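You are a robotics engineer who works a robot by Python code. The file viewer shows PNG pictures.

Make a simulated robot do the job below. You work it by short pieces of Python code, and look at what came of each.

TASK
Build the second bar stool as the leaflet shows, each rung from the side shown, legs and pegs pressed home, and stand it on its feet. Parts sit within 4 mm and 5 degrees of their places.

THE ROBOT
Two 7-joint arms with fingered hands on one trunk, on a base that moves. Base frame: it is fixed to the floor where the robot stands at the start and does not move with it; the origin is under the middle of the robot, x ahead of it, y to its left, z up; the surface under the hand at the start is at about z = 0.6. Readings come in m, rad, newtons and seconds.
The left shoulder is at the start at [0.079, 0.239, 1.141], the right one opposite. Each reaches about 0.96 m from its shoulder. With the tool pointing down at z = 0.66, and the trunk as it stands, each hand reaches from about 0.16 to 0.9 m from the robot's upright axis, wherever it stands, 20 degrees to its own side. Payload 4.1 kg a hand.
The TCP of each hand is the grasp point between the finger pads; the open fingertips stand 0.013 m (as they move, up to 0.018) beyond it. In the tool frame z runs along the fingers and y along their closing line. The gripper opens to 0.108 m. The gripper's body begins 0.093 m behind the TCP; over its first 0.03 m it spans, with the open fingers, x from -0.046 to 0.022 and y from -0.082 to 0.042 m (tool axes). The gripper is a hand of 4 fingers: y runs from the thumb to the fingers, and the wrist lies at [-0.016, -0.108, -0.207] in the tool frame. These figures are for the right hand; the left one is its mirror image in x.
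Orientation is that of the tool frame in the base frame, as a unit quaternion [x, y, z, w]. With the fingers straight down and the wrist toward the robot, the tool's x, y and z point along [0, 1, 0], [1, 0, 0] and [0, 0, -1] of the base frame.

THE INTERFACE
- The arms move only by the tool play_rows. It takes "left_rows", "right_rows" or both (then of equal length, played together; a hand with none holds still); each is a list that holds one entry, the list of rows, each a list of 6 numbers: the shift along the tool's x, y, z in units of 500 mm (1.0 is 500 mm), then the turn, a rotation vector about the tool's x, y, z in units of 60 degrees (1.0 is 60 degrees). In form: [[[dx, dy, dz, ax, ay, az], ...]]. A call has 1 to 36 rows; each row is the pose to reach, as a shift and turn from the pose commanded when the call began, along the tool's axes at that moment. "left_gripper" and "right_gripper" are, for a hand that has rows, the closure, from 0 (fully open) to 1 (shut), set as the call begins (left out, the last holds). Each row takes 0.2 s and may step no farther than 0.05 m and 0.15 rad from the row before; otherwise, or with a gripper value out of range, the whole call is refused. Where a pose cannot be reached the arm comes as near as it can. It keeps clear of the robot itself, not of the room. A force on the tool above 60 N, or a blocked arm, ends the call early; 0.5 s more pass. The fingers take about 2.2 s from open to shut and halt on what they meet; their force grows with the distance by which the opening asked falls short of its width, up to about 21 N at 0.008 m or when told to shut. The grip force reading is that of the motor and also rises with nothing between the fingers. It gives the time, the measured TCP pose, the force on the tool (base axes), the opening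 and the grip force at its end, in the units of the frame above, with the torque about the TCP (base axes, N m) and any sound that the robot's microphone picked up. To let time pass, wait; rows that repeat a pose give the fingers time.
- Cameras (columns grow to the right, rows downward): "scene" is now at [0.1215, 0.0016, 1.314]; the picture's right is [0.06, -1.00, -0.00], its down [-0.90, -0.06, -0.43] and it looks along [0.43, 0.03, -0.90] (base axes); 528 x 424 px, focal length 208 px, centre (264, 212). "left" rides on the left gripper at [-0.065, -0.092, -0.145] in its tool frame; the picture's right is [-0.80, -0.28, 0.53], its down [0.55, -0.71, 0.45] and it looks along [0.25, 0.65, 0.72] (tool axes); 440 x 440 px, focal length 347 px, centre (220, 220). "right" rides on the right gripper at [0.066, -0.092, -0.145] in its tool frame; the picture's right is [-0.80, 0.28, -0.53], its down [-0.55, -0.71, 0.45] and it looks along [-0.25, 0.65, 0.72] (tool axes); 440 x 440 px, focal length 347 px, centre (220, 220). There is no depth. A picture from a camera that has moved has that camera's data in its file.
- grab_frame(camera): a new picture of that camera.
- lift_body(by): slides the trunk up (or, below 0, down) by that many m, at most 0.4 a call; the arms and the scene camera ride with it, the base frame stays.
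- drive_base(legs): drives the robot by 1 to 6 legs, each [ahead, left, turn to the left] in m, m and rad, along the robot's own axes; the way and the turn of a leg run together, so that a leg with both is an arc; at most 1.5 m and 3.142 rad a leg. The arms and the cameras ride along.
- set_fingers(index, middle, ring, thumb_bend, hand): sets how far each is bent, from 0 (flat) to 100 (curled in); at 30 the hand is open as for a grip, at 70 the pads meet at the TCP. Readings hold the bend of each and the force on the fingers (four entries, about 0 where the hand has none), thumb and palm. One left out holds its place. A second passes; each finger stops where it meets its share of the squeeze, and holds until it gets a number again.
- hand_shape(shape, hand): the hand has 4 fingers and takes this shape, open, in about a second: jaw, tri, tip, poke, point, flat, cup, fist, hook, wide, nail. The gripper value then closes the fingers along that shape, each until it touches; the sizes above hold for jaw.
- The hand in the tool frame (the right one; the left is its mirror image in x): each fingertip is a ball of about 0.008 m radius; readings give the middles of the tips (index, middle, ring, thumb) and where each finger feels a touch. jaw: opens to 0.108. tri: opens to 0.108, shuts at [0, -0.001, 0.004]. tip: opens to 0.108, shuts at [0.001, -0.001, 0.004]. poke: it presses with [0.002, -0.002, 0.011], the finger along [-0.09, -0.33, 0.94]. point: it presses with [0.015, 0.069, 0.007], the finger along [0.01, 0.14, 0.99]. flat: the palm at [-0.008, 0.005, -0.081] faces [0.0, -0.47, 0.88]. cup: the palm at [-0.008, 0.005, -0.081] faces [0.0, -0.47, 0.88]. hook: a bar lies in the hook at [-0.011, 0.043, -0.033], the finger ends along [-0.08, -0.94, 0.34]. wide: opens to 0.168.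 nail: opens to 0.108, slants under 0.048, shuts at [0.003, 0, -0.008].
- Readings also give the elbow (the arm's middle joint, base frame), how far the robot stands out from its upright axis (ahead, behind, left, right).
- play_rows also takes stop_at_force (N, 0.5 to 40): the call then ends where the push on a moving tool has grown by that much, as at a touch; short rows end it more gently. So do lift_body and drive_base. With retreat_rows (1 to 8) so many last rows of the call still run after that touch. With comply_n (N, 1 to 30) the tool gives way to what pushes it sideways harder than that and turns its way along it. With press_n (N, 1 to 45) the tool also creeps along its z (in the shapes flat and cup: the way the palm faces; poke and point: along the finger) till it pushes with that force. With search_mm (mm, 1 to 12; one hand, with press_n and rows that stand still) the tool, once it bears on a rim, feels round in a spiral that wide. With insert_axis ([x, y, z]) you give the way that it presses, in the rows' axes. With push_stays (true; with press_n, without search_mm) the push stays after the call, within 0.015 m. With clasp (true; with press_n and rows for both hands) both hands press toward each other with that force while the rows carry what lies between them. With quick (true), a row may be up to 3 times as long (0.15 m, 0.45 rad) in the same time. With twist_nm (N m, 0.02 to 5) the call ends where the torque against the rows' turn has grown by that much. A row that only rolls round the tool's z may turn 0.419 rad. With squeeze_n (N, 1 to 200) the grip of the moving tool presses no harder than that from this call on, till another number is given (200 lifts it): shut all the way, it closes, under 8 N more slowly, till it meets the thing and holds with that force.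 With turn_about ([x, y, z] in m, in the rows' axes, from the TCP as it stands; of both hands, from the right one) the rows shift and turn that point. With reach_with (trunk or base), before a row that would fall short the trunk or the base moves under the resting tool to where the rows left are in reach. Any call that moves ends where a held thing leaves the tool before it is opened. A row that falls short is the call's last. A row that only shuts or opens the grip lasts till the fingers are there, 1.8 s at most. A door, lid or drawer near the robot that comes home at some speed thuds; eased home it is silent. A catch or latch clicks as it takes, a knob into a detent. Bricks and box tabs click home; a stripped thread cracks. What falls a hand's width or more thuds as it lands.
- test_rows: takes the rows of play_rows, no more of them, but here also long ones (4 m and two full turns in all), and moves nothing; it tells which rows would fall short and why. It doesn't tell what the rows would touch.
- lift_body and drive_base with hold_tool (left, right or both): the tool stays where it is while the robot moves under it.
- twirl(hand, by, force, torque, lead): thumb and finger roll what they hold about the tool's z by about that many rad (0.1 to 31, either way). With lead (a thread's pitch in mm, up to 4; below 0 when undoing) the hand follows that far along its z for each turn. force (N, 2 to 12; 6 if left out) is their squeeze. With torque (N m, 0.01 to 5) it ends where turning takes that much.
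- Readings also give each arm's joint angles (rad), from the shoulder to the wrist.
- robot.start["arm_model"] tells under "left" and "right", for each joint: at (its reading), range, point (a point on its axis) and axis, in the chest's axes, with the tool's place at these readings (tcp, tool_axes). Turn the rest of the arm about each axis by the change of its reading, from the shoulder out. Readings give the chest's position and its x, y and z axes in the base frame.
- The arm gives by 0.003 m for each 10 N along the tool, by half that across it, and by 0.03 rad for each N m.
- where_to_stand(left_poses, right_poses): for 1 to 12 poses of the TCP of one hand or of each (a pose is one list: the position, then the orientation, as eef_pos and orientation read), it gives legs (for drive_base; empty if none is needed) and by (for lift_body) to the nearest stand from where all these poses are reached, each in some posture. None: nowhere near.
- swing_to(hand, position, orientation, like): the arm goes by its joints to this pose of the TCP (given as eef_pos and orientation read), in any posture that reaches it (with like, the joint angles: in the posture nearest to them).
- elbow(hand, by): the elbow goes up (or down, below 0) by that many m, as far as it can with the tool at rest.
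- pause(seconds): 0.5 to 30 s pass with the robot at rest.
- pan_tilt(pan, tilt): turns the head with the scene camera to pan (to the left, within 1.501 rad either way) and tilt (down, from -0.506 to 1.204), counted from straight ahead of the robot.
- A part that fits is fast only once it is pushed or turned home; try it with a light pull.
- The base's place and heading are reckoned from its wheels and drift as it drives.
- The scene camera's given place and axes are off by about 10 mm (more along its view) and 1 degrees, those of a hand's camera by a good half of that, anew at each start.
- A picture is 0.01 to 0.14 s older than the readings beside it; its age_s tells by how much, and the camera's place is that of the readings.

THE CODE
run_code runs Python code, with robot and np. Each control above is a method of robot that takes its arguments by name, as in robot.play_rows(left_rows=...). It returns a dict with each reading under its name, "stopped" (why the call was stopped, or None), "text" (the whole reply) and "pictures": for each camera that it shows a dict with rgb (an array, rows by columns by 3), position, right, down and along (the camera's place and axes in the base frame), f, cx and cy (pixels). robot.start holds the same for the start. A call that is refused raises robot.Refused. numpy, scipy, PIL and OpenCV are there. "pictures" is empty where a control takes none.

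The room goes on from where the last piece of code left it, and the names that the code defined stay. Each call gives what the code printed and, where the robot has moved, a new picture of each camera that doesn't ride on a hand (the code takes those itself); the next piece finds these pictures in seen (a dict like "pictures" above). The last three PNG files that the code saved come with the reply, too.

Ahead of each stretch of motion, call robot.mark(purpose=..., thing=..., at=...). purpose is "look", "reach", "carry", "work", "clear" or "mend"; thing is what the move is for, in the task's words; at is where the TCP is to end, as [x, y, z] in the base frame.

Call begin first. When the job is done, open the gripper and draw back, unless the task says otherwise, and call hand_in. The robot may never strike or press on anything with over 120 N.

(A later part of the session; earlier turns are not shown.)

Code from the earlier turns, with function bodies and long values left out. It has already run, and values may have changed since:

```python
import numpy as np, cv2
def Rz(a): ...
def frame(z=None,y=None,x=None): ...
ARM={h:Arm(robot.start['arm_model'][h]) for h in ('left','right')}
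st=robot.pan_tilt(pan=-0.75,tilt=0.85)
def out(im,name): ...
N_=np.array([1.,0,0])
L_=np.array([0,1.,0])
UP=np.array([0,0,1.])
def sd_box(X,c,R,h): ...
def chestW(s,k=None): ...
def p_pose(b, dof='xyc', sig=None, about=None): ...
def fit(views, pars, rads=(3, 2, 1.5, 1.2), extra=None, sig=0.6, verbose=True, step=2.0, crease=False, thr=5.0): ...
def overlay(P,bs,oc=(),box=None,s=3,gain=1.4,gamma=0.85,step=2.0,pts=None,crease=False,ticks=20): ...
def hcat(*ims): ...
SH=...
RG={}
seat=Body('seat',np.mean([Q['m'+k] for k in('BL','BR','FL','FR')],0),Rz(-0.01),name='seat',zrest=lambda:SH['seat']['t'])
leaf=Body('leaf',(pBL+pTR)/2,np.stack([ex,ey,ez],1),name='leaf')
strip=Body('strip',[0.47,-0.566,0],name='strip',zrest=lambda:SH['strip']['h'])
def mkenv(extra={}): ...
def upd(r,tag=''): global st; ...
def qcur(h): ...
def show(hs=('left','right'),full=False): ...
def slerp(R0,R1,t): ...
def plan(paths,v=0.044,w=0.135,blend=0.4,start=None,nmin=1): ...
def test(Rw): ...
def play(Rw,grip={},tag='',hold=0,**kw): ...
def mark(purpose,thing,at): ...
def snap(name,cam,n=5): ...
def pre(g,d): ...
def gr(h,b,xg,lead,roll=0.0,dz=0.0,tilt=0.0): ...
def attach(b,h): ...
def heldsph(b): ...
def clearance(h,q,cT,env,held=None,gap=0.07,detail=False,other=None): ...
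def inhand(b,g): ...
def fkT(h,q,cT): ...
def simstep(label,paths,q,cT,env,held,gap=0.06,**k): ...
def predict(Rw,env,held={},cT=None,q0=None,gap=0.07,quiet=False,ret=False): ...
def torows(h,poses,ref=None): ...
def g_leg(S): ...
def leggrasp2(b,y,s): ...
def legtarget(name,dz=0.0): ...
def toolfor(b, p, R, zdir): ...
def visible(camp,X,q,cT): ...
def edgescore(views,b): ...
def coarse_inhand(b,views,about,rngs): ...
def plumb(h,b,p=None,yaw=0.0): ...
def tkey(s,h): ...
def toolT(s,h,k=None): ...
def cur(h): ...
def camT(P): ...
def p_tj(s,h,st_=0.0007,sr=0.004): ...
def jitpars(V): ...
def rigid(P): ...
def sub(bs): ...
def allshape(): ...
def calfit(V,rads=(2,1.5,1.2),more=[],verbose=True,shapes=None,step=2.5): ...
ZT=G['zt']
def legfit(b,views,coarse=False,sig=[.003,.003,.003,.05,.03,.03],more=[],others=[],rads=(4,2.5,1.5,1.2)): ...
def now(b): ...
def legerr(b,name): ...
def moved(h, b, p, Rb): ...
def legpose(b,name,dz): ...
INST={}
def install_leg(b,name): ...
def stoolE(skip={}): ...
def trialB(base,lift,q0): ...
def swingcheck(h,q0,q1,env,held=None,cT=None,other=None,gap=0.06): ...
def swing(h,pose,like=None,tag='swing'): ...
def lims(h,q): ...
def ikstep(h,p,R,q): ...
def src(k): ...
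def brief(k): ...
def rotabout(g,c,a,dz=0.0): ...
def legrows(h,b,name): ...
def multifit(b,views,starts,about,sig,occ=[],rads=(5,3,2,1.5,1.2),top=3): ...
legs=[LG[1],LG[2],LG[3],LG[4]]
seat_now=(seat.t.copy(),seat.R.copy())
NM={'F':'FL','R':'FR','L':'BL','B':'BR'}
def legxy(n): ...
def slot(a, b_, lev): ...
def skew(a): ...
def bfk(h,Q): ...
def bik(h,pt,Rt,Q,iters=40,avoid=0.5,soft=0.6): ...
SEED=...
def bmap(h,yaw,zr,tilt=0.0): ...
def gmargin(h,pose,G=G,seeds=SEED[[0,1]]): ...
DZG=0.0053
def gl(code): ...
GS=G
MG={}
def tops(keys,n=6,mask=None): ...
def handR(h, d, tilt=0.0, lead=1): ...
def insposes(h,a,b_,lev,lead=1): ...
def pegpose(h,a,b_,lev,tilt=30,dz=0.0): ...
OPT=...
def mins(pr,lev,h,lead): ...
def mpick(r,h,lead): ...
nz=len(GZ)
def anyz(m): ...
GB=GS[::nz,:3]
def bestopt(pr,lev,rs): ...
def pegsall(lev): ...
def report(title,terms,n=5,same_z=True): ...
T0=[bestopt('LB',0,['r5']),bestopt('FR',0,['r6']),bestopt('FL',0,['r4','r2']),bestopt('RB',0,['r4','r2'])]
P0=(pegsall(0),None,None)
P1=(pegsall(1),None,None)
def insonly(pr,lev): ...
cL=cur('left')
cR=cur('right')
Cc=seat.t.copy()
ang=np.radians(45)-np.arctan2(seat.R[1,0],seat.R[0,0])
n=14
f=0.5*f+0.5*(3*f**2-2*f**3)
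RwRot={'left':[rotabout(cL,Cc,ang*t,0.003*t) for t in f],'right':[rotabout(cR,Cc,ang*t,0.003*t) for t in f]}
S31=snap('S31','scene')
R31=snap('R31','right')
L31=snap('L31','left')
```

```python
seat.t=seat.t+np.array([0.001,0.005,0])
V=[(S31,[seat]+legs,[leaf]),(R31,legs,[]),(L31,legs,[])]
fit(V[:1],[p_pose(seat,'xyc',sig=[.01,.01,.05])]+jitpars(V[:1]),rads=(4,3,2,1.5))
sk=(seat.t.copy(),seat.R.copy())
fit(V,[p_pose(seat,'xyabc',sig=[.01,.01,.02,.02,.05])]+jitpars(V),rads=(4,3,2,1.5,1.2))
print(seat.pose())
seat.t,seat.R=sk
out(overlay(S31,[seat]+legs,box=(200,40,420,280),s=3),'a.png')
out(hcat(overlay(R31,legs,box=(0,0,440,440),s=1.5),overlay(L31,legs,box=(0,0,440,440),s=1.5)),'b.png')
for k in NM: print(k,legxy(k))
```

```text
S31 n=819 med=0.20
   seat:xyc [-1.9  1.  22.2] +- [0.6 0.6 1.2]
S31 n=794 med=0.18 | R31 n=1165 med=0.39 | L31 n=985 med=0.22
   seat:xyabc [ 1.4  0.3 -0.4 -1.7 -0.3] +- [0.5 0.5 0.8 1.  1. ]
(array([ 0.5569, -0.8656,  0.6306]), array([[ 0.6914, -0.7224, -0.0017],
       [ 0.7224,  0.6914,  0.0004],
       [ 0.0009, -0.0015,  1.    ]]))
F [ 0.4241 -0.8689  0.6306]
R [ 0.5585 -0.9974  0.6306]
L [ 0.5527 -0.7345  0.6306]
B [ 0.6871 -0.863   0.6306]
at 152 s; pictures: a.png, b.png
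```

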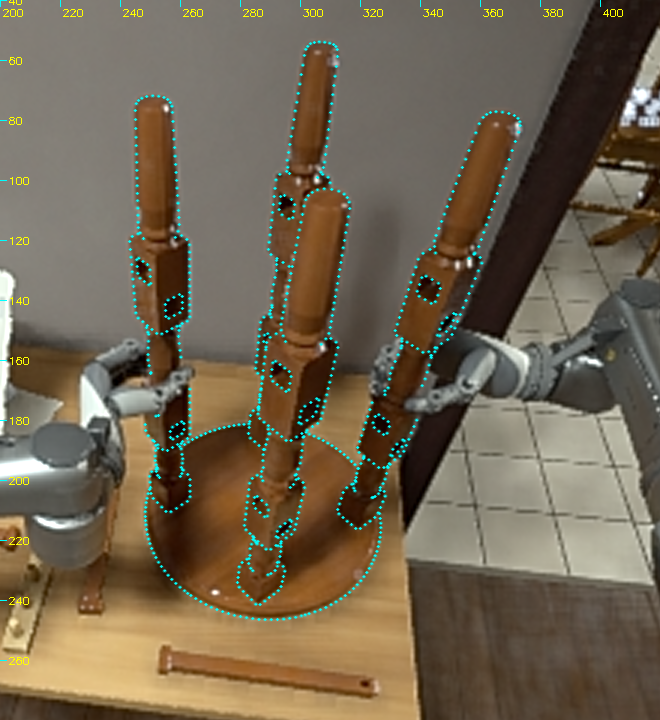

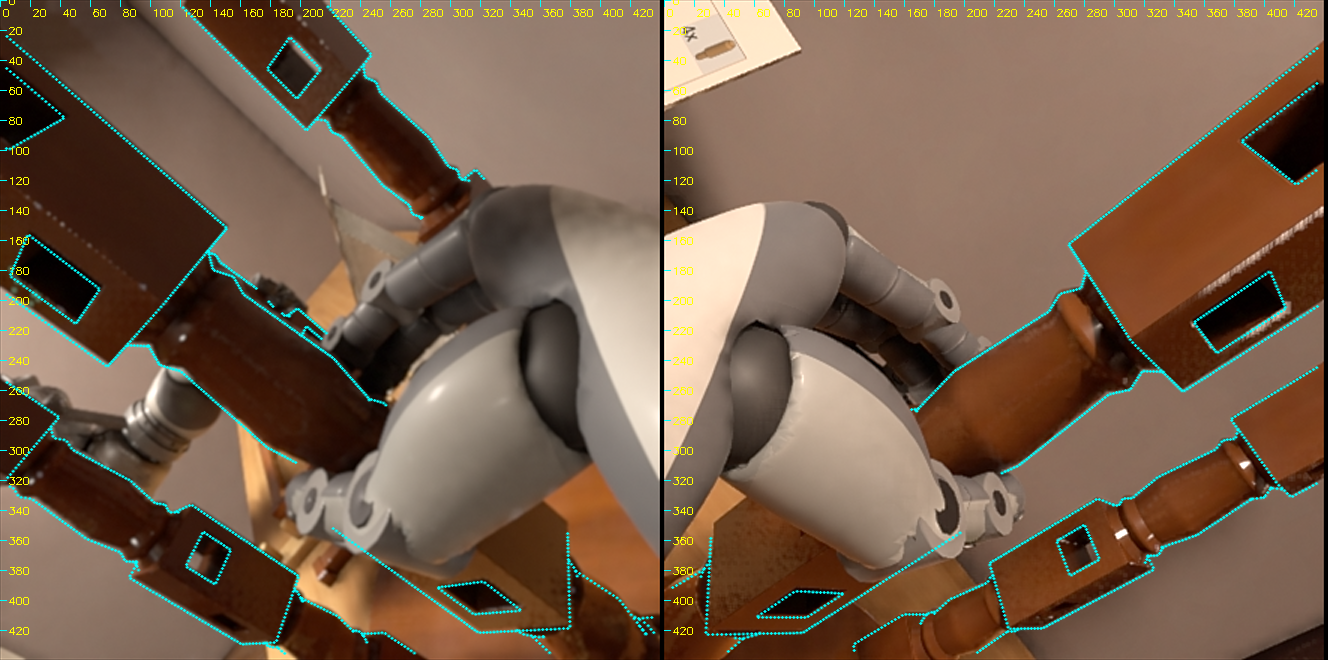

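```python
def rungsE(skip=()):
    E={}
    for k,b in RG.items():
        if b.parent is None and k not in skip:
            p,R=b.pose(); E[k]=((lambda X,p=p,R=R:np.minimum(sd_box(X,p+R[:,0]*0.125,R,np.array([0.125,0.0098,0.0097])),sd_box(X,p-R[:,0]*0.0065,R,np.array([0.0065,0.015,0.0097])))),())
    return E
def envR(skip=(),sk={}):
    E=mkenv(stoolE(sk)); E.update(rungsE(skip)); return E
def natural(h,pose,cT,env=None,held=None,gap=0.04,seeds=None):
    seeds=SEED if seeds is None else seeds; n=len(seeds)
    Q,err,m,P=bik(h,np.tile(cT[1].T@(pose[0]-cT[0]),(n,1)),np.tile(cT[1].T@pose[1],(n,1,1)),seeds.copy(),iters=60)
    sc=np.where(err<0.002,np.minimum(m,0.6),-9)
    if env is not None: sc=sc+np.array([min(0,clearance(h,q,cT,{k:env[k] for k in env if k in('FL','FR','BL','BR','bwall','leaf')},held,gap)[0]-0.01)*10 for q in Q])
    return Q[np.argmax(sc)]
XG=0.115
def cycle(h,lead,rn,a,b_,lev,cT,vias=[],q=None,quiet=False):
    b=RG[rn]; g=gr(h,b,XG,lead,dz=DZG); E=envR((rn,)); o='left' if h=='right' else 'right'
    ps=insposes(h,a,b_,lev,lead); qo=np.array([0.0,0.35,0,1.6,0.3,-1.0,0.5])
    if q is None: q=natural(h,pre(g,0.06),cT,E)
    q={h:q,o:qo}; hh={h:heldsph(inhand(b,g))}; W=[]
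    def step(lab,path,E,held,gap):
        nonlocal q
        Rw=plan({h:path},start={h:fkT(h,q[h],cT)}); 
        if not quiet: print(lab,end='')
        q,w=predict(Rw,E,held,cT,q,gap,quiet,True); W.append(w[h])
    step('down',[g],E,{},0.035)
    step('carry',[pre(g,0.07)]+vias+[ps[0]],E,hh,0.02)
    step('in',[ps[1]],E,{},0.02)
    step('back',[pre(ps[1],0.03),pre(ps[2],0.03),ps[2]],E,{},0.035)
    step('push',[ps[3]],E,{},0.035)
    return q[h],W
c0=chestW(st)
for z in (1.23,1.30,1.36):
    print('==== z',z); cT=(np.r_[c0[0][:2],z],c0[1])
    cycle('right',-1,'r6','F','R',0,cT)
    cycle('left',-1,'r5','F','L',0,cT,vias=[(np.array([0.36,-0.68,0.75]),handR('left',Rz(0.2)@N_,0,-1)),(np.array([0.22,-0.82,0.79]),handR('left',Rz(0.6)@N_,0,-1))])
```

```text
==== z 1.23
down  right rows 3 err 0.000/0.00 margin 0.60 qend [ 0.26  0.5  -1.33  1.74 -0.3  -1.31  1.65] seat:fing@2=0.023 FL:fing@2=0.029
carry  right rows 10 err 0.000/0.00 margin 0.29 qend [ 0.69  0.51 -1.37  2.23  0.2  -1.39  1.05] seat:fing@0=0.036 FL:held@7=-0.004
in  right rows 4 err 0.000/0.00 margin 0.29 qend [ 0.7   0.72 -1.28  2.2   0.34 -1.18  0.95] FL:palm@3=0.003
back  right rows 7 err 0.000/0.00 margin 0.21 qend [ 0.77  0.3  -1.62  2.21  0.01 -1.75  1.15] FL:palm@0=0.003 body:wr@5=0.020
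push  right rows 6 err 0.000/0.00 margin 0.26 qend [ 0.81  0.7  -1.52  2.25  0.11 -1.4   1.06] FL:fing@5=0.015 body:wr@0=0.030
down  left rows 3 err 0.000/0.00 margin 0.65 qend [ 0.72  0.25 -0.6   0.79  1.29 -1.17 -1.46] seat:fing@2=0.008 BL:fing@2=0.019 pegs:fing@2=0.012
carry  left rows 16 err 0.000/0.00 margin 0.24 qend [ 0.26 -0.14 -1.05  1.8  -0.02 -1.41  0.28] seat:fing@0=0.024 FL:held@13=0.001 BL:fing@0=0.021 pegs:fing@0=0.024 body:elb@14=-0.015
in  left rows 4 err 0.000/0.00 margin 0.30 qend [ 0.38  0.01 -0.93  1.82  0.18 -1.37  0.25] FL:palm@3=0.003 body:elb@0=0.005
back  left rows 7 err 0.000/0.00 margin 0.28 qend [ 0.37 -0.11 -1.41  1.77 -0.24 -1.53  0.57] FL:palm@0=0.003 body:fa@5=0.007 other:fing@6=0.060
push  left rows 6 err 0.000/0.00 margin 0.32 qend [ 0.48  0.14 -1.2   1.87 -0.02 -1.4   0.45] FL:fing@5=0.015 body:wr@0=0.016
==== z 1.3
down  right rows 3 err 0.000/0.00 margin 0.78 qend [ 0.21  0.42 -1.31  1.48 -0.39 -1.11  1.7 ] seat:fing@2=0.023 FL:fing@2=0.029
carry  right rows 10 err 0.000/0.00 margin 0.45 qend [ 0.6   0.5  -1.42  2.06  0.09 -1.23  1.04] seat:fing@0=0.036 FL:held@7=-0.004
in  right rows 4 err 0.000/0.00 margin 0.45 qend [ 0.64  0.68 -1.36  2.04  0.22 -1.04  0.96] FL:palm@3=0.003
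back  right rows 7 err 0.000/0.00 margin 0.36 qend [ 0.62  0.3  -1.63  2.03 -0.13 -1.58  1.08] FL:palm@0=0.003 body:wr@5=0.010
push  right rows 6 err 0.000/0.00 margin 0.43 qend [ 0.67  0.65 -1.51  2.08 -0.01 -1.27  1.02] FL:fing@5=0.015 body:wr@0=0.019
down  left rows 3 err 0.032/0.01 margin 0.47 qend [ 0.79  0.19 -0.84  0.5   1.58 -1.   -1.66] seat:fing@2=0.013 BL:fing@0=0.019 pegs:fing@0=0.024
carry  left rows 16 err 0.000/0.00 margin 0.33 qend [ 0.25 -0.07 -1.11  1.65 -0.02 -1.2   0.35] seat:fing@0=0.023 FL:held@13=0.000 BL:fing@1=0.025 pegs:fing@0=0.034 body:elb@15=0.005
in  left rows 4 err 0.000/0.00 margin 0.36 qend [ 0.36  0.06 -1.    1.66  0.16 -1.16  0.28] FL:palm@3=0.003 body:elb@0=0.018
back  left rows 7 err 0.000/0.00 margin 0.30 qend [ 0.27 -0.1  -1.41  1.6  -0.33 -1.33  0.57] FL:palm@0=0.003 body:fa@5=-0.011
push  left rows 6 err 0.000/0.00 margin 0.33 qend [ 0.41  0.13 -1.22  1.7  -0.1  -1.21  0.46] FL:fing@5=0.015 body:fa@0=0.002
==== z 1.36
down  right rows 3 err 0.000/0.00 margin 0.72 qend [ 0.18  0.32 -1.27  1.2  -0.48 -0.94  1.77] seat:fing@2=0.023 FL:fing@0=0.029
carry  right rows 10 err 0.000/0.00 margin 0.61 qend [ 0.53  0.47 -1.45  1.9   0.01 -1.08  1.04] seat:fing@0=0.036 FL:held@7=-0.004
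in  right rows 4 err 0.000/0.00 margin 0.61 qend [ 0.58  0.64 -1.39  1.88  0.14 -0.91  0.97] FL:palm@3=0.003
back  right rows 7 err 0.000/0.00 margin 0.52 qend [ 0.51  0.29 -1.62  1.86 -0.22 -1.42  1.07] FL:palm@0=0.003 body:wr@5=0.010
push  right rows 6 err 0.000/0.00 margin 0.60 qend [ 0.59  0.6  -1.52  1.91 -0.1  -1.14  1.03] FL:fing@5=0.015 body:wr@0=0.019
down  left rows 4 err 0.081/0.02 margin 0.21 qend [ 0.79  0.07 -0.8   0.24  1.64 -0.96 -1.87] seat:fing@3=0.016 BL:fing@0=0.035 pegs:fing@1=0.043
carry  left rows 16 err 0.013/0.00 margin 0.29 qend [ 0.17 -0.12 -1.06  1.48 -0.08 -1.03  0.27] seat:fing@0=0.024 FL:held@13=0.001 BL:held@0=0.026 pegs:fing@1=0.051 body:elb@15=-0.019
in  left rows 4 err 0.000/0.00 margin 0.32 qend [ 0.31  0.02 -0.99  1.5   0.13 -1.    0.22] FL:palm@3=0.003 body:elb@0=-0.005
back  left rows 7 err 0.000/0.00 margin 0.28 qend [ 0.18 -0.12 -1.36  1.42 -0.42 -1.14  0.57] FL:palm@0=0.003 body:fa0@5=-0.032
push  left rows 6 err 0.000/0.00 margin 0.31 qend [ 0.34  0.1  -1.21  1.52 -0.17 -1.04  0.45] FL:fing@5=0.015 body:fa@0=-0.017
at 152 s; pictures: none, as the robot has not moved
```

```python
cL=cur('left'); cR=cur('right'); E=envR(); pL=legxy('L'); pR=legxy('R')
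def backoff(g,d): return g[0]-g[1][:,2]*d,g[1]
g6=gr('right',RG['r6'],XG,-1,dz=DZG); g5=gr('left',RG['r5'],XG,-1,dz=DZG); LIFT=0.07
r1_=backoff(rotabout(cR,pR,-0.35),0.02); r2_=backoff(rotabout(cR,pR,-0.75),0.075)
pre6=(g6[0]+UP*0.03+[-0.01,0,0],g6[1])
viaR=(np.array([0.40,-1.07,0.80]),slerp(r2_[1],g6[1],0.35)); viaR2=(np.array([0.30,-0.97,0.71]),slerp(r2_[1],g6[1],0.8))
l1_=backoff(cL,0.07); l2_=(l1_[0]+[-0.02,0.10,-0.03],l1_[1])
Ra=plan({'left':[l1_,l2_],'right':[r1_,r2_,viaR]}); q,W=predict(Ra,E,{},gap=0.075,ret=True)
c0=chestW(st); c1=(c0[0]+UP*LIFT,c0[1])
print('after lift',fkT('left',q['left'],c1)[0],fkT('right',q['right'],c1)[0])
for hh_,dv in ((0.09,0.02),(0.12,0.04)):
    p5=(g5[0]+[-0.01,dv,hh_],g5[1]); ql=natural('left',p5,c1,E); print(ql)
    swingcheck('left',q['left'],ql,E,cT=c1,other=q['right'],gap=0.07)
q['left']=ql
q=simstep('to r6',{'right':[viaR2,pre(g6,0.05)],'left':[pre(g5,0.05)]},q,c1,E,{},gap=0.04)
```

```text
left rows 11 err 0.000/0.00 margin 0.29 qend [ 0.69  1.02 -1.27  2.02  2.37  0.94  0.28] BL:fing@0=0.012
  right rows 11 err 0.000/0.00 margin 0.33 qend [-0.23  0.87 -0.13  2.18  1.18 -0.6   0.73] FR:fing@2=0.010
after lift [ 0.4961 -0.5932  0.9097] [ 0.4  -1.07  0.87]
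[ 0.6331  0.4033 -0.55    1.2485  1.2508 -1.3392 -1.1862]
  swing left dev 0.134 low 0.705 BL:fing@0.7=-0.028 pegs:fing@1.0=0.048
[ 0.6317  0.4498 -0.5111  1.3206  1.2715 -1.3995 -1.1552]
  swing left dev 0.137 low 0.735 BL:fing@0.6=-0.029
to r6
  right rows 9 err 0.000/0.00 margin 0.26 qend [-0.18  0.08 -0.71  1.83 -0.53 -1.2   0.87] seat:fing@8=0.044 FL:fing@8=0.027 r6:fing@8=0.036 body:fa0@8=0.012
  left rows 9 err 0.000/0.00 margin 0.61 qend [ 0.67  0.32 -0.57  1.06  1.24 -1.27 -1.28] seat:fing@8=0.030 BL:fing@8=0.018 pegs:fing@8=0.024 r5:fing@8=0.036
at 152 s; pictures: none, as the robot has not moved
```

```python
q0_={h:qcur(h) for h in ARM}
for l2p,rot in (((0.44,-0.56,0.82),0),((0.42,-0.54,0.80),0.0),((0.42,-0.54,0.80),0.5),((0.44,-0.56,0.82),0.6)):
    R2=slerp(l1_[1],frame(z=-UP,y=l1_[1][:,1]),rot)
    Ra=plan({'left':[l1_,(np.array(l2p),R2)],'right':[r1_,r2_,viaR]}); q,W=predict(Ra,E,{},gap=0.075,ret=True,quiet=True)
    print(l2p,rot,q['left'].round(2),W['left']['margin'])
    for tp_ in ((0.46,-0.60,0.72),(0.44,-0.57,0.74)):
        ql=natural('left',(np.array(tp_),g5[1]),c1,E)
        swingcheck('left',q['left'],ql,E,cT=c1,other=q['right'],gap=0.07)
```

```text
(0.44, -0.56, 0.82) 0 [ 0.57  1.11 -1.29  2.1   2.23  0.97  0.37] 0.2920017908395467
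  swing left dev 0.135 low 0.720 BL:fing@0.6=-0.004
  swing left dev 0.106 low 0.740 BL:fing@0.5=0.047
(0.42, -0.54, 0.8) 0.0 [ 0.51  1.14 -1.31  2.08  2.12  0.97  0.45] 0.29258052259521117
  swing left dev 0.122 low 0.720 BL:fing@0.6=0.012
  swing left dev 0.096 low 0.740 
(0.42, -0.54, 0.8) 0.5 [ 1.69  0.85 -2.57  2.19  2.86  1.18  0.53] 0.0
  swing left dev 0.315 low 0.720 FL:fing@0.5=-0.027 BL:palm@0.8=-0.007
  swing left dev 0.238 low 0.740 FL:fing@0.5=0.007 BL:fing@0.8=0.033
(0.44, -0.56, 0.82) 0.6 [ 1.75  0.87 -2.57  2.16  2.86  1.02  0.48] 0.0
  swing left dev 0.304 low 0.720 FL:fing@0.5=-0.023 BL:palm@0.8=-0.007
  swing left dev 0.228 low 0.740 FL:fing@0.5=0.015 BL:fing@0.8=0.032
at 152 s; pictures: none, as the robot has not moved
```

```python
Ra=plan({'left':[l1_,(np.array([0.42,-0.54,0.80]),l1_[1])],'right':[r1_,r2_,viaR]})
Ra={h:[cur(h)]*3+Ra[h] for h in Ra}
predict(Ra,E,{},gap=0.075); test(Ra)
mark('clear','the four legs',Ra['left'][-1][0])
play(Ra,grip={'left':0.35,'right':0.35},tag='release legs'); show()
mark('reach','rungs r6 and r5',g5[0])
upd(robot.lift_body(by=LIFT),'lift'); show()
c1=chestW(st); tp_=(np.array([0.44,-0.57,0.74]),g5[1]); ql=natural('left',tp_,c1,E); print(ql)
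swingcheck('left',qcur('left'),ql,E,gap=0.07)
```

```text
left rows 14 err 0.000/0.00 margin 0.29 qend [ 0.5   1.14 -1.29  2.08  2.12  0.96  0.44] BL:fing@2=0.011
  right rows 14 err 0.000/0.00 margin 0.31 qend [-0.22  0.96 -0.21  2.18  1.15 -0.49  0.8 ] FR:fing@5=0.010
  test: every row is in reach
t=158.1 stopped=None base [-0.126 -0.846  0.128] chest z 1.159 | left joints allow a turn about the tool's z of: [6.283, -3.316] | right joints allow a turn about the tool's z of: [2.269, -3.491]
  left p [ 0.4148 -0.5426  0.8012] F [-0.4  0.4 -0.2] M [0.02 0.   0.  ] gap 0.0692 grip 0.1 ff [0.0, 0.0, 0.0, 0.0, 0.0, 0.1] q [ 0.51  1.13 -1.31  2.09  2.12  0.99  0.44]
  right p [ 0.3992 -1.0726  0.7986] F [-0.3  1.1  0.5] M [ 0.04 -0.01  0.01] gap 0.0688 grip 0.0 ff [0.0, 0.1, 0.1, 0.0, 0.0, 0.0] q [-0.23  0.82 -0.08  2.18  1.2  -0.67  0.69]
t=159.5 stopped=None base [-0.126 -0.846  0.128] chest z 1.229
  left p [ 0.4159 -0.5441  0.87  ] F [1.1 0.6 0.4] M [-0.01 -0.03  0.01] gap 0.0692 grip 0.1 ff [0.1, 0.1, 0.1, 0.1, 0.0, 0.0] q [ 0.51  1.13 -1.31  2.09  2.12  0.99  0.44]
  right p [ 0.3978 -1.0725  0.8679] F [ 0.3 -0.8  0.4] M [-0.02  0.02  0.02] gap 0.0688 grip 0.1 ff [0.0, 0.0, 0.1, 0.0, 0.0, 0.1] q [-0.23  0.81 -0.07  2.18  1.2  -0.67  0.68]
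[ 0.6815  0.7738 -0.8706  1.5233  1.5801 -1.1158 -1.0789]
  swing left dev 0.098 low 0.740
at 160 s; pictures: scene
```

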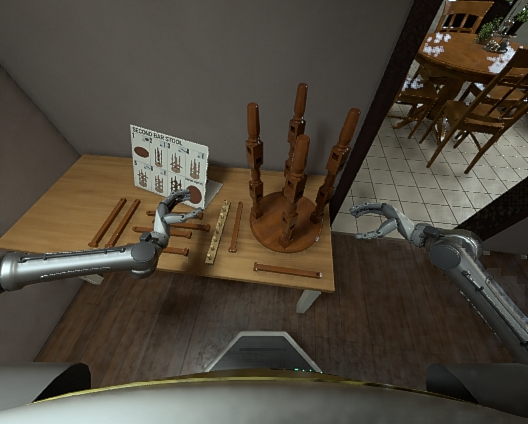

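```python
S32=snap('S32','scene',n=6)
V=[(S32,[seat]+legs+[RG[k] for k in RG]+[strip],[leaf])]
fit(V,[p_pose(seat,'xyc',sig=[.01,.01,.05])]+[p_pose(RG[k],'xyc',sig=[.001,.001,.01],about=[0.12,0,0]) for k in('r5','r6')]+jitpars(V),rads=(3,2,1.5,1.2))
print(seat.pose()[0],np.degrees(np.arctan2(seat.R[1,0],seat.R[0,0])))
out(overlay(S32,V[0][1],box=(80,70,380,300),s=3.5),'a.png')
swing('left',tp_,ql); show(('left',))
L33=snap('L33','left')
out(overlay(L33,[strip,RG['r5'],seat]+legs+[RG['r2'],RG['r3']],box=(0,0,440,440),s=2),'b.png')
```

```text
S32 n=1253 med=0.17
   seat:xyc [0.8 0.1 0.2] +- [0.4 0.3 1.2]
   r5:xyc [ 0.2 -0.5  0.5] +- [0.7 0.4 4.8]
   r6:xyc [0.4 0.2 0.1] +- [0.4 0.6 3.7]
[ 0.5564 -0.8659  0.6306] 46.280811828949766
t=162.4 stopped=None base [-0.126 -0.846  0.128] chest z 1.228
  left p [ 0.4402 -0.5714  0.7401] F [-0.5  0.  -0.4] M [0.02 0.01 0.  ] gap 0.0693 grip 0.1 ff [0.1, 0.0, 0.0, 0.1, 0.0, 0.1] q [ 0.67  0.77 -0.85  1.54  1.57 -1.13 -1.07]
at 162 s; pictures: scene, a.png, b.png
```

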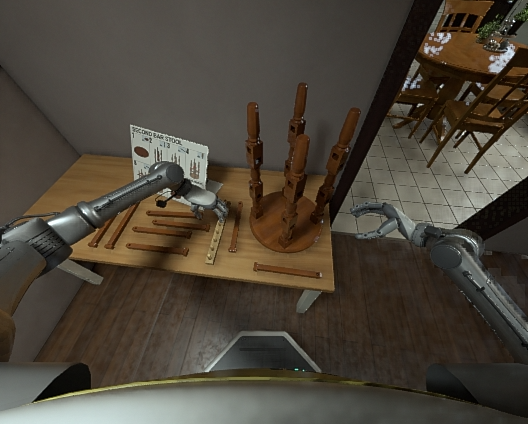

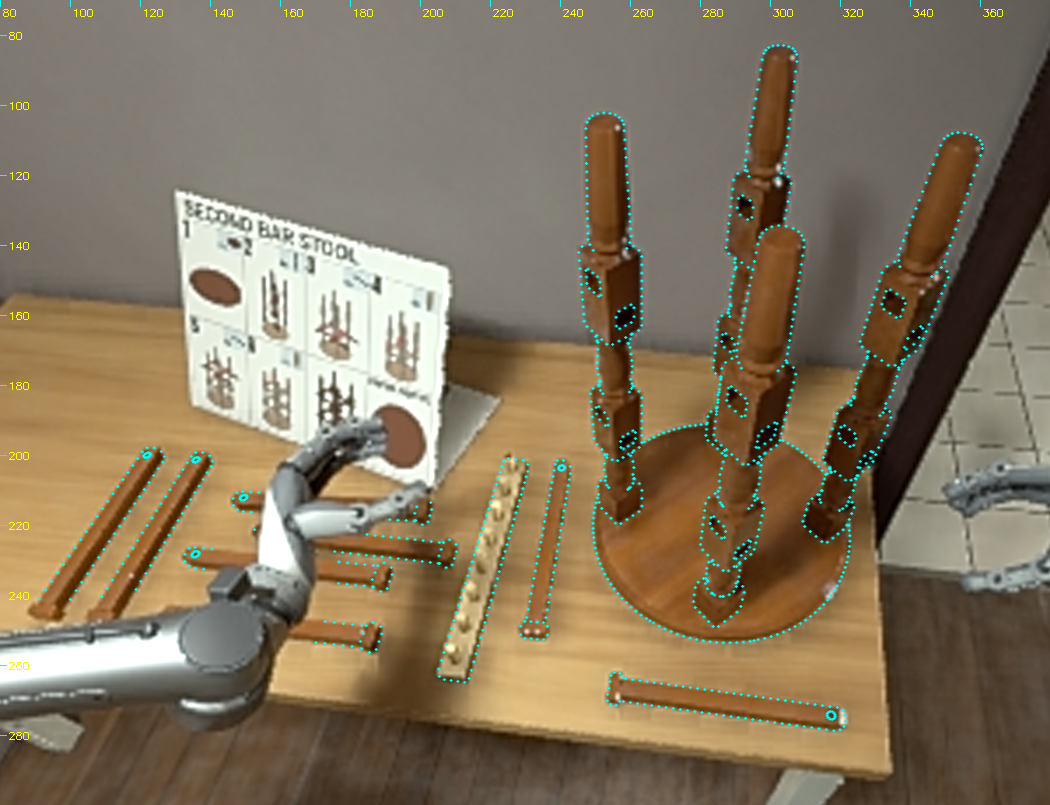

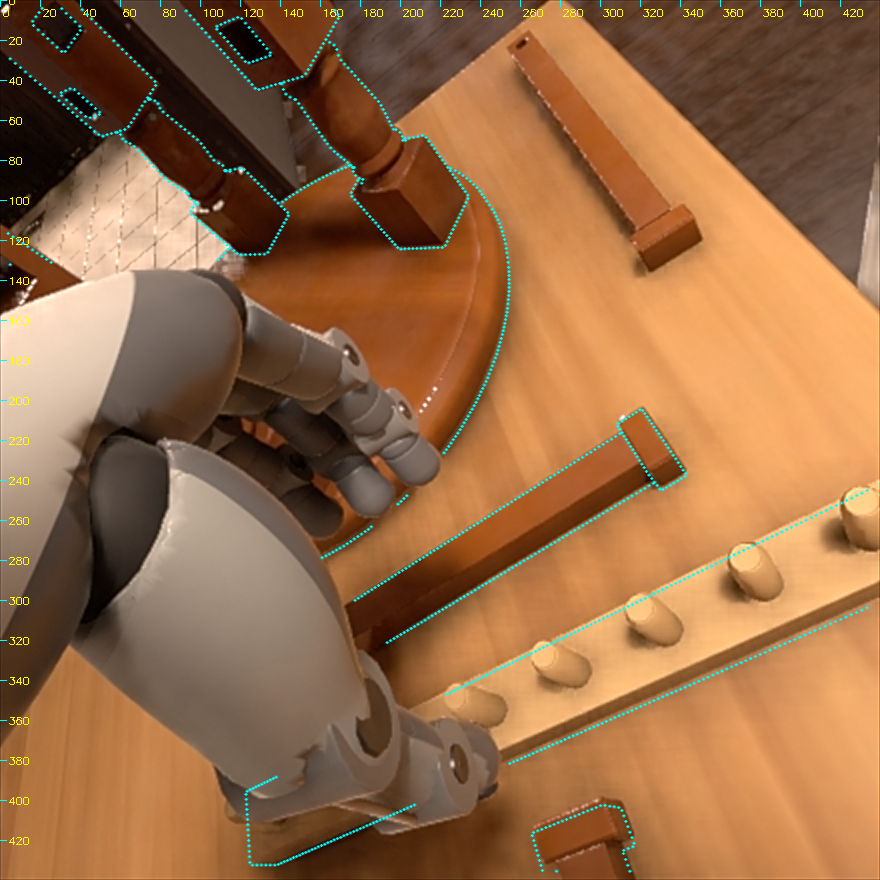

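```python
E=envR(); g6=gr('right',RG['r6'],XG,-1,dz=DZG)
Rw=plan({'right':[(np.array([0.31,-0.99,0.75]),slerp(cur('right')[1],g6[1],0.75)),pre(g6,0.035)]})
predict(Rw,E,{},gap=0.05); test(Rw)
mark('reach','rung for the lower level',g6[0])
play(Rw,grip={'right':0.65},tag='to r6'); show(('right',),full=True)
R34=snap('R34','right'); L34=snap('L34','left'); S34=snap('S34','scene')
out(hcat(overlay(R34,[RG['r6'],seat,RG['r5']]+legs,box=(0,0,440,440),s=1.5),overlay(L34,[RG['r6'],seat,RG['r5']]+legs,box=(0,0,440,440),s=1.5)),'b.png')
```

```text
right rows 11 err 0.000/0.00 margin 0.21 qend [-0.14  0.12 -0.74  1.79 -0.51 -1.18  0.94] seat:fing@10=0.033 FL:fing@10=0.025 r6:fing@10=0.026 body:fa@10=0.028
  test: every row is in reach
t=165.6 stopped=None base [-0.126 -0.846  0.128] chest z 1.229 | right joints allow a turn about the tool's z of: [0.698, -5.76]
  right p [ 0.3165 -0.883   0.6497] F [-0.9  0.1  1.3] M [-0.    0.02  0.01] gap 0.037 grip 0.0 ff [0.0, 0.0, 0.0, 0.1, 0.0, 0.1] q [-0.1   0.21 -0.83  1.8  -0.48 -1.22  1.06]
     tips [[0.0082, 0.0255, 0.0045], [-0.0101, 0.0261, 0.0055], [-0.0285, 0.0268, -0.0002], [-0.0018, -0.0282, 0.0024]] bend [56.0, 56.0, 56.0, 56.0]
at 166 s; pictures: scene, b.png
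```

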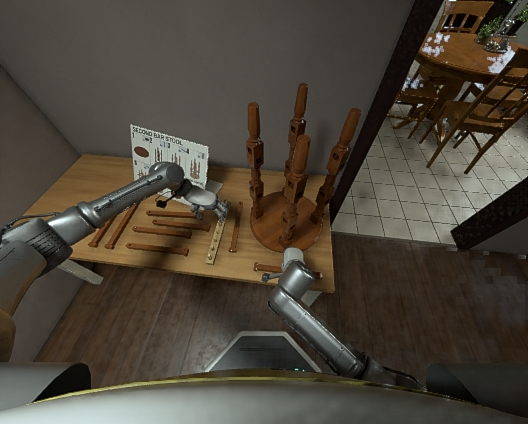

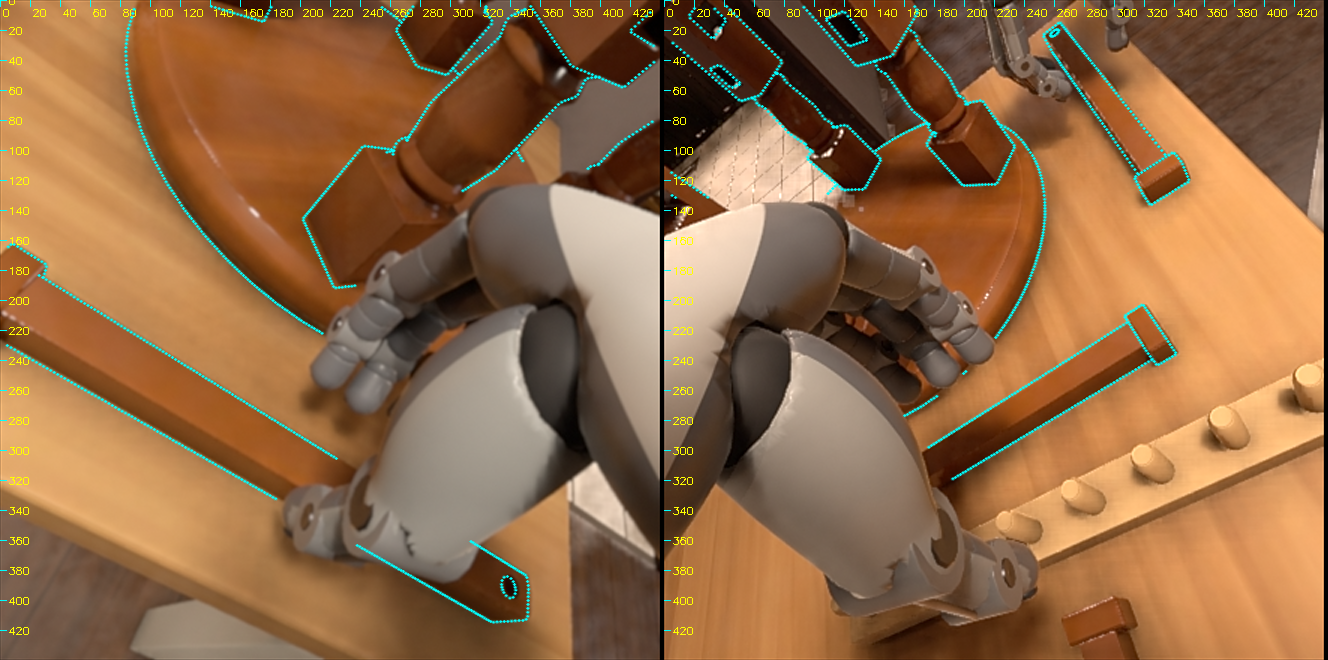

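```python
def graspdown(h,b,lead,views,xg=XG,yoff=0.0012):
    V=[(P,[b],[seat]+legs) for P in views]
    fit(V,[p_pose(b,'xyc',sig=[.003,.003,.02],about=[0.12,0,0])]+jitpars(V),rads=(4,2.5,1.5,1.2))
    g=gr(h,b,xg,lead,dz=DZG); g=(g[0]+g[1][:,1]*yoff,g[1]); c=cur(h)
    rw=[((c[0]+g[0])/2*np.array([0,0,1])+g[0]*np.array([1,1,0]),g[1]),pre(g,0.005),g]
    mark('reach','rung',g[0]); play({h:rw},tag='down '+b.name); show((h,)); print('  TCP over table %.4f'%(cur(h)[0][2]-ZT),'miss',(cur(h)[0]-g[0]).round(4))
    return g
g=graspdown('right',RG['r6'],-1,[R34,L34,S34])
```

```text
R34 n=308 med=0.09 | L34 n=161 med=0.20 | S34 n=24 med=0.16
   r6:xyc [-0.1 -0.5  1.6] +- [0.5 0.5 2.2]
t=166.7 stopped=None base [-0.126 -0.846  0.128] chest z 1.229 | right_touch: [None, [-0.0132, 0.0241, 0.0131], None, None] | right joints allow a turn about the tool's z of: [0.698, -2.094]
  right p [ 0.318  -0.8851  0.6135] F [-0.6 -0.3 -0.4] M [-0.04  0.01  0.01] gap 0.037 grip 0.0 ff [0.0, 0.6, 0.0, 0.0, 0.0, 0.0] q [-0.09  0.2  -0.82  1.68 -0.5  -1.13  1.1 ]
  TCP over table 0.0140 miss [ 0.0002 -0.0003 -0.001 ]
at 167 s; pictures: scene
```

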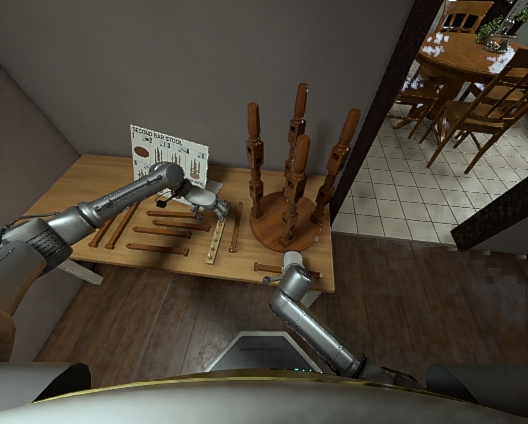

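```python
def closeon(h,b,dz=0.0,n=4,**kw):
    c=cur(h); play({h:[pre(c,dz)]*n},grip={h:1.0},tag='grip '+b.name,**kw); show((h,),full=True)
closeon('right',RG['r6'],0.0007)
b=RG['r6']; attach(b,'right'); print(b.t,b.R)
def rungtarget(h,b,a,b_,lev,depth,dz=0.0):
    # tool pose that puts the held rung's tip at depth past the entry face
    e,d=slot(a,b_,lev); Rb=frame(z=UP,x=d); pb=e+d*(depth-SH['rung']['L'])+UP*dz; R=Rb@b.R.T
    return pb-R@b.t,R
H={'right':heldsph(b)}; E=envR()
tg=rungtarget('right',b,'F','R',0,-0.012); c=cur('right')
path=[pre(c,0.05),(np.array([0.285,-0.80,0.76]),slerp(c[1],tg[1],0.55)),(tg[0]+[-0.012,0.012,0.0],tg[1]),tg]
Rw=plan({'right':path},v=0.04,w=0.11); predict(Rw,E,H,gap=0.02); test(Rw)
ps=insposes('right','F','R',0,-1); e,d=slot('F','R',0)
Rall={'right':Rw['right'][::2]+[tg,ps[1],(ps[2][0],ps[1][1]),ps[3]]}; test(Rall)
```

```text
t=168.0 stopped=None base [-0.126 -0.846  0.128] chest z 1.229 | left_mean force: [-0.02, -0.3, -0.13] | right_mean force: [0.41, 0.06, 0.75] | right_touch: [[0.0077, 0.0055, 0.0047], None, [-0.0285, 0.0062, 0.0016], [-0.001, -0.0138, 0.0043]] | right joints allow a turn about the tool's z of: [0.698, -2.094]
  right p [ 0.3178 -0.8854  0.614 ] F [ 1.1 -0.5  0.2] M [ 0.01 -0.    0.02] gap 0.0159 grip 6.8 ff [1.2, 0.0, 0.3, 0.1, 1.0, 0.0] q [-0.09  0.2  -0.82  1.69 -0.5  -1.13  1.1 ]
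     tips [[0.0085, 0.0125, 0.0053], [-0.01, 0.0141, 0.0036], [-0.028, 0.0132, 0.0011], [-0.0005, -0.0208, 0.004]] bend [66.0, 65.0, 66.0, 62.0]
[ 0.1156 -0.001   0.0047] [[-1.     -0.0012 -0.0011]
 [-0.0012  1.     -0.0017]
 [ 0.0011 -0.0017 -1.    ]]
  right rows 11 err 0.000/0.00 margin 0.34 qend [ 0.27  0.21 -0.95  2.18  0.08 -1.54  0.45] seat:fing@0=0.034 FL:held@10=0.003 body:fa@4=0.022
  test: every row is in reach
  test: every row is in reach
at 168 s; pictures: scene
```

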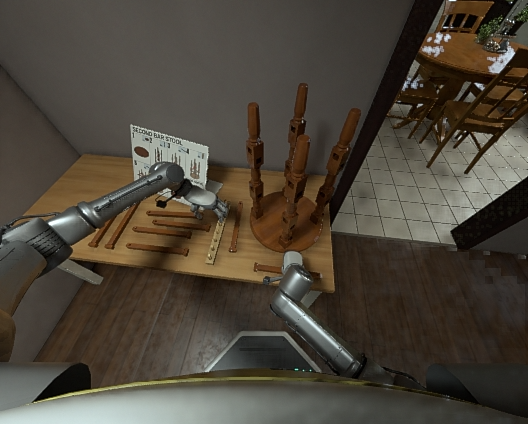

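```python
Rw={'right':[c,c]+Rw['right']}
mark('carry','rung to the lower high hole of the front leg',tg[0])
play(Rw,tag='carry r6'); show(('right',),full=True)
R35=snap('R35','right'); L35=snap('L35','left'); S35=snap('S35','scene')
out(hcat(overlay(R35,[b,seat]+legs,box=(0,0,440,440),s=2),overlay(S35,[b,seat]+legs,box=(200,70,380,290),s=4)),'a.png')
out(overlay(L35,[b,seat]+legs,box=(0,0,440,440),s=1.5),'b.png')
```

```text
t=171.2 stopped=None base [-0.126 -0.846  0.128] chest z 1.230 | right_touch: [[0.0094, 0.0085, 0.0039], [-0.0092, 0.0069, 0.0044], [-0.0275, 0.0066, 0.0], [-0.0011, -0.0133, 0.0033]] | right joints allow a turn about the tool's z of: [0.873, -4.538]
  right p [ 0.3027 -0.7544  0.8249] F [ 0.8  0.5 -0.6] M [ 0.   -0.01  0.03] gap 0.0119 grip 20.7 ff [11.8, 5.0, 3.1, 0.0, 20.1, 0.0] q [ 0.29  0.24 -0.98  2.19  0.08 -1.54  0.5 ]
     tips [[0.0094, 0.0118, 0.0038], [-0.0101, 0.0134, 0.0034], [-0.0282, 0.0119, -0.0005], [-0.001, -0.0179, 0.0025]] bend [66.0, 67.0, 67.0, 63.0]
at 171 s; pictures: scene, a.png, b.png
```

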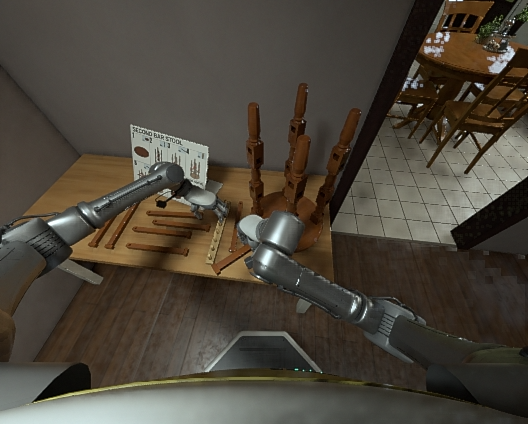

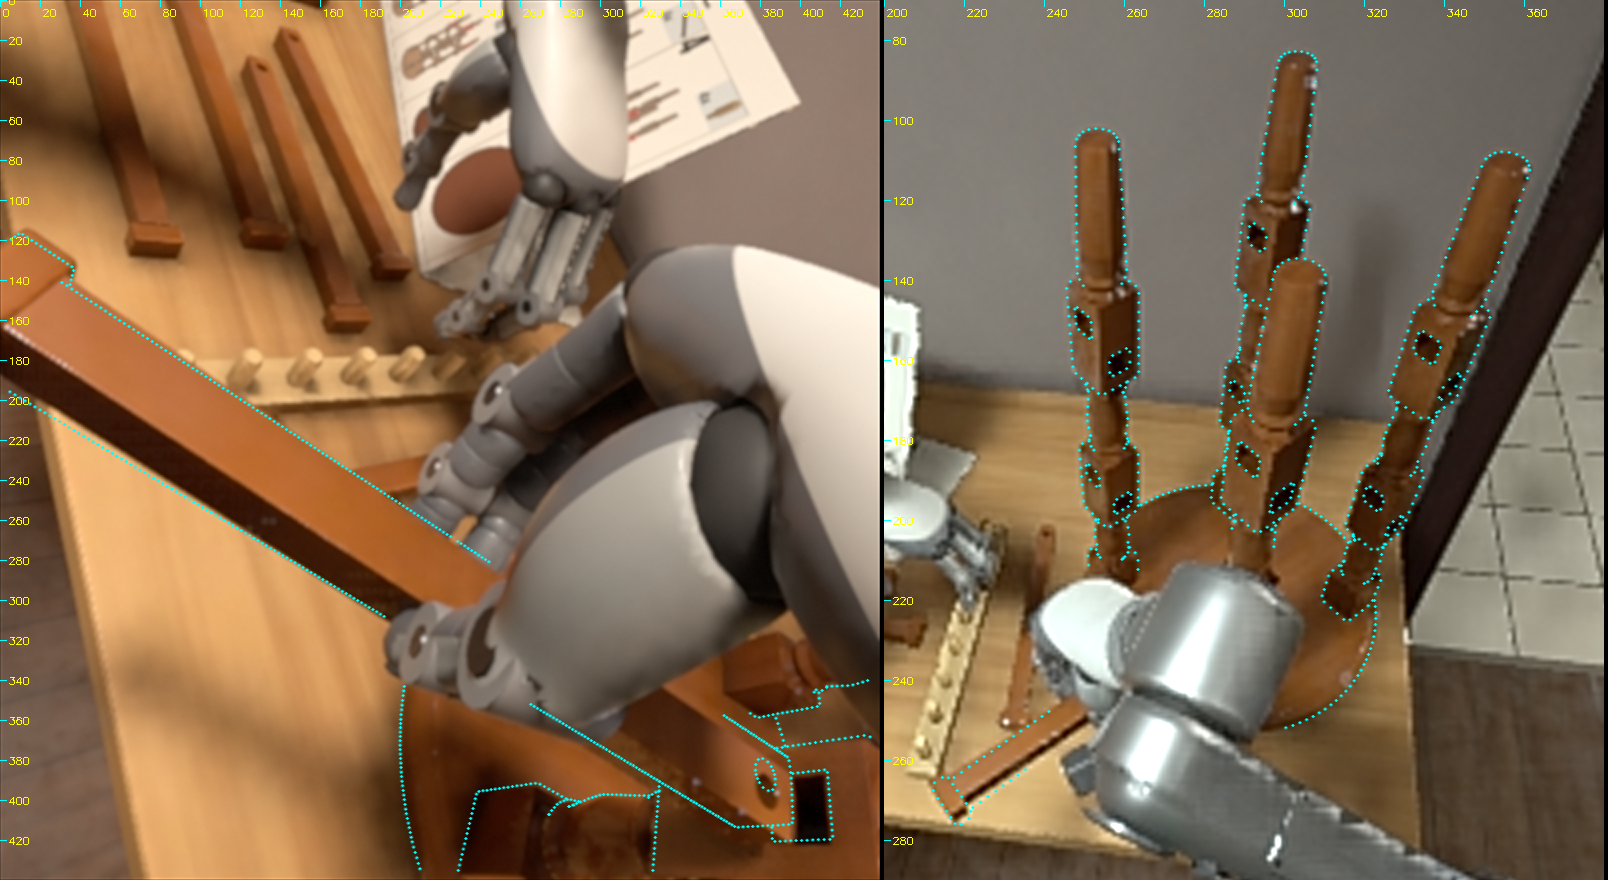

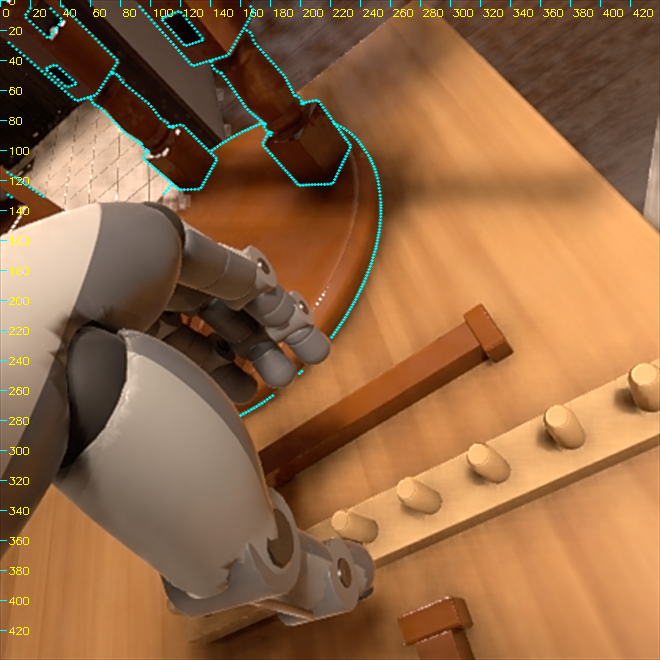

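```python
def rungerr(b,a,b_,lev,P=None):
    p,R=now(b) if P is None else b.pose(P); e,d=slot(a,b_,lev); y=np.cross(UP,d); tip=p+R[:,0]*SH['rung']['L']; r=tip-e
    print('  %s: depth %.1f  tip left %.1f up %.1f mm | yaw %.0f pitch(up) %.0f roll %.0f mrad'%(b.name,r@d*1000,r@y*1000,r[2]*1000,R[:,0]@y*1000,R[2,0]*1000,R[2,1]*1000))
    return r@d,r@y,r[2]
def stoolbodies(): return [seat]+list(INST.values())
def rungfit(b,views,sig=[.003,.0015,.0015,.05,.04,.02],seatsig=[.001,.001,.004],rads=(6,4,2.5,1.5,1.2),crease=True):
    V=[(P,[b]+[x for x in stoolbodies() if x is not b and x.kind!='peg'],[leaf]) for P in views]
    fit(V,[p_pose(b,'xyzabc',sig=sig,about=[0.115,0,0]),p_pose(seat,'xyc',sig=seatsig)]+jitpars(V),rads=rads,crease=crease)
rungfit(b,[R35,S35,L35]); rungerr(b,'F','R',0); print(b.t+b.R[:,0]*0.115,b.R)
out(hcat(overlay(R35,[b,seat]+legs,box=(0,100,440,440),s=2,crease=True),overlay(R35,[b,seat]+legs,box=(340,340,440,440),s=7,crease=True,gain=2)),'a.png')
```

```text
R35 n=632 med=0.14 | S35 n=818 med=0.17 | L35 n=582 med=0.36
   r6:xyzabc [  0.3  -1.2  -0.2 -38.4  -4.8  31.4] +- [0.1 0.1 0.1 2.2 1.7 1.1]
   seat:xyc [-0.3 -0.6  1.2] +- [0.4 0.4 1. ]
  r6: depth -13.5  tip left -7.3 up 1.8 mm | yaw -37 pitch(up) 7 roll 40 mrad
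[ 0.001  -0.0023  0.0046] [[-0.9995 -0.0325  0.0044]
 [-0.0326  0.9987 -0.04  ]
 [-0.0031 -0.0402 -0.9992]]
at 171 s; pictures: a.png
```

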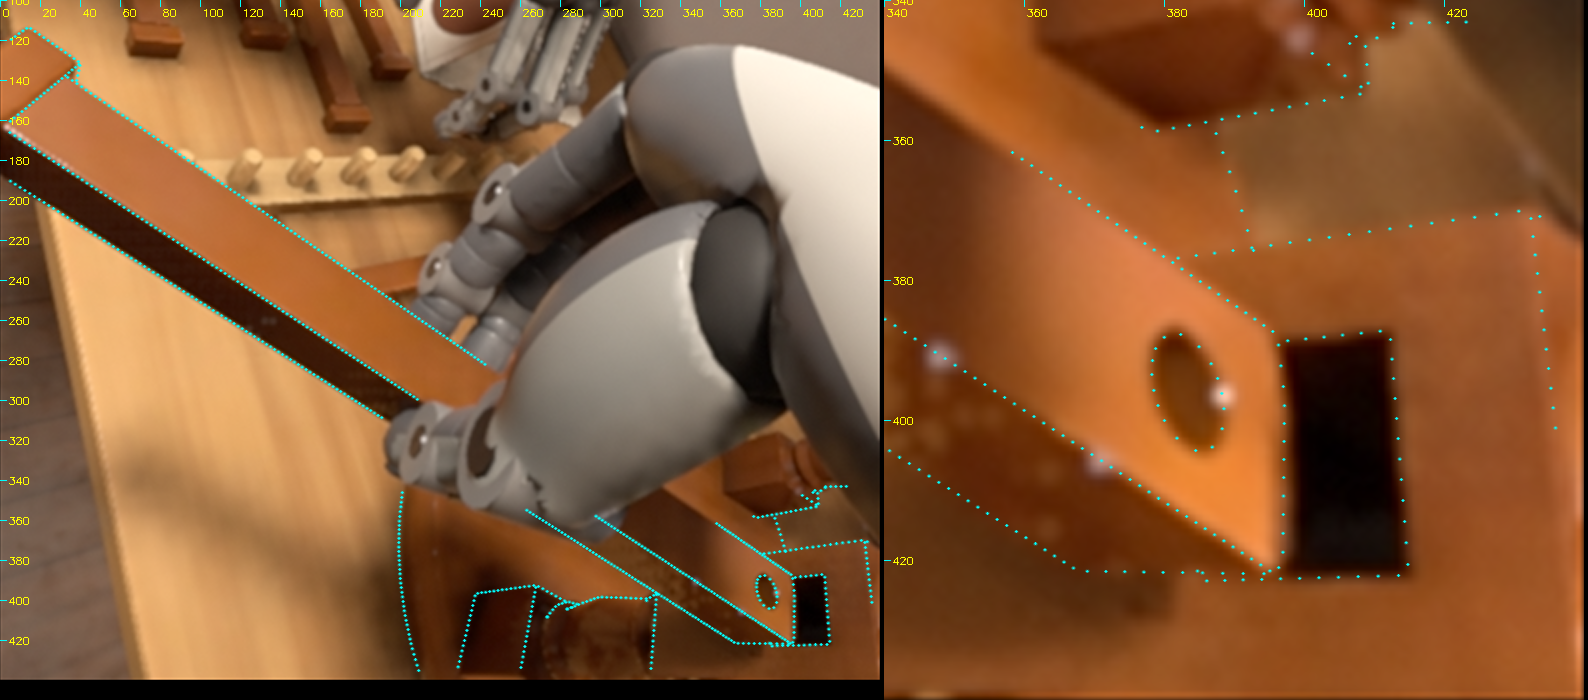

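```python
def rungpose(a,b_,lev,depth,dz=0.0,dy=0.0):
    e,d=slot(a,b_,lev); return e+d*(depth-SH['rung']['L'])+UP*dz+np.cross(UP,d)*dy,frame(z=UP,x=d)
g=moved('right',b,*rungpose('F','R',0,-0.004)); c=cur('right')
mark('carry','rung to the lower high hole of the front leg',g[0])
play({'right':[((c[0]+g[0])/2,slerp(c[1],g[1],0.7)),g]},tag='align r6'); show(('right',))
R36=snap('R36','right'); S36=snap('S36','scene')
rungfit(b,[R36,S36],rads=(4,2.5,1.5,1.2)); rungerr(b,'F','R',0)
out(hcat(overlay(R36,[b,seat]+legs,box=(0,100,440,440),s=2,crease=True),overlay(R36,[b,seat]+legs,box=(340,340,440,440),s=7,crease=True,gain=2)),'a.png')
```

```text
t=172.1 stopped=None base [-0.126 -0.846  0.128] chest z 1.230 | right_touch: [[0.0091, 0.0083, 0.0047], [-0.0098, 0.0071, 0.0046], [-0.0279, 0.007, 0.0004], [-0.0012, -0.0124, 0.0036]] | right joints allow a turn about the tool's z of: [1.047, -4.363]
  right p [ 0.3139 -0.7593  0.8236] F [-0.1  0.  -1.2] M [0.02 0.01 0.  ] gap 0.0119 grip 21.2 ff [12.1, 5.3, 3.3, 0.0, 20.7, 0.0] q [ 0.33  0.25 -0.95  2.17  0.18 -1.56  0.46]
R36 n=648 med=0.16 | S36 n=773 med=0.18
   r6:xyzabc [-0.   0.1 -0.1  7.6  1.6  1. ] +- [0.1 0.1 0.1 2.2 1.7 1.1]
   seat:xyc [ 0.2 -0.   0.1] +- [0.5 0.4 1.1]
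  r6: depth -2.8  tip left 1.4 up -1.6 mm | yaw 3 pitch(up) -5 roll -16 mrad
at 172 s; pictures: scene, a.png
```

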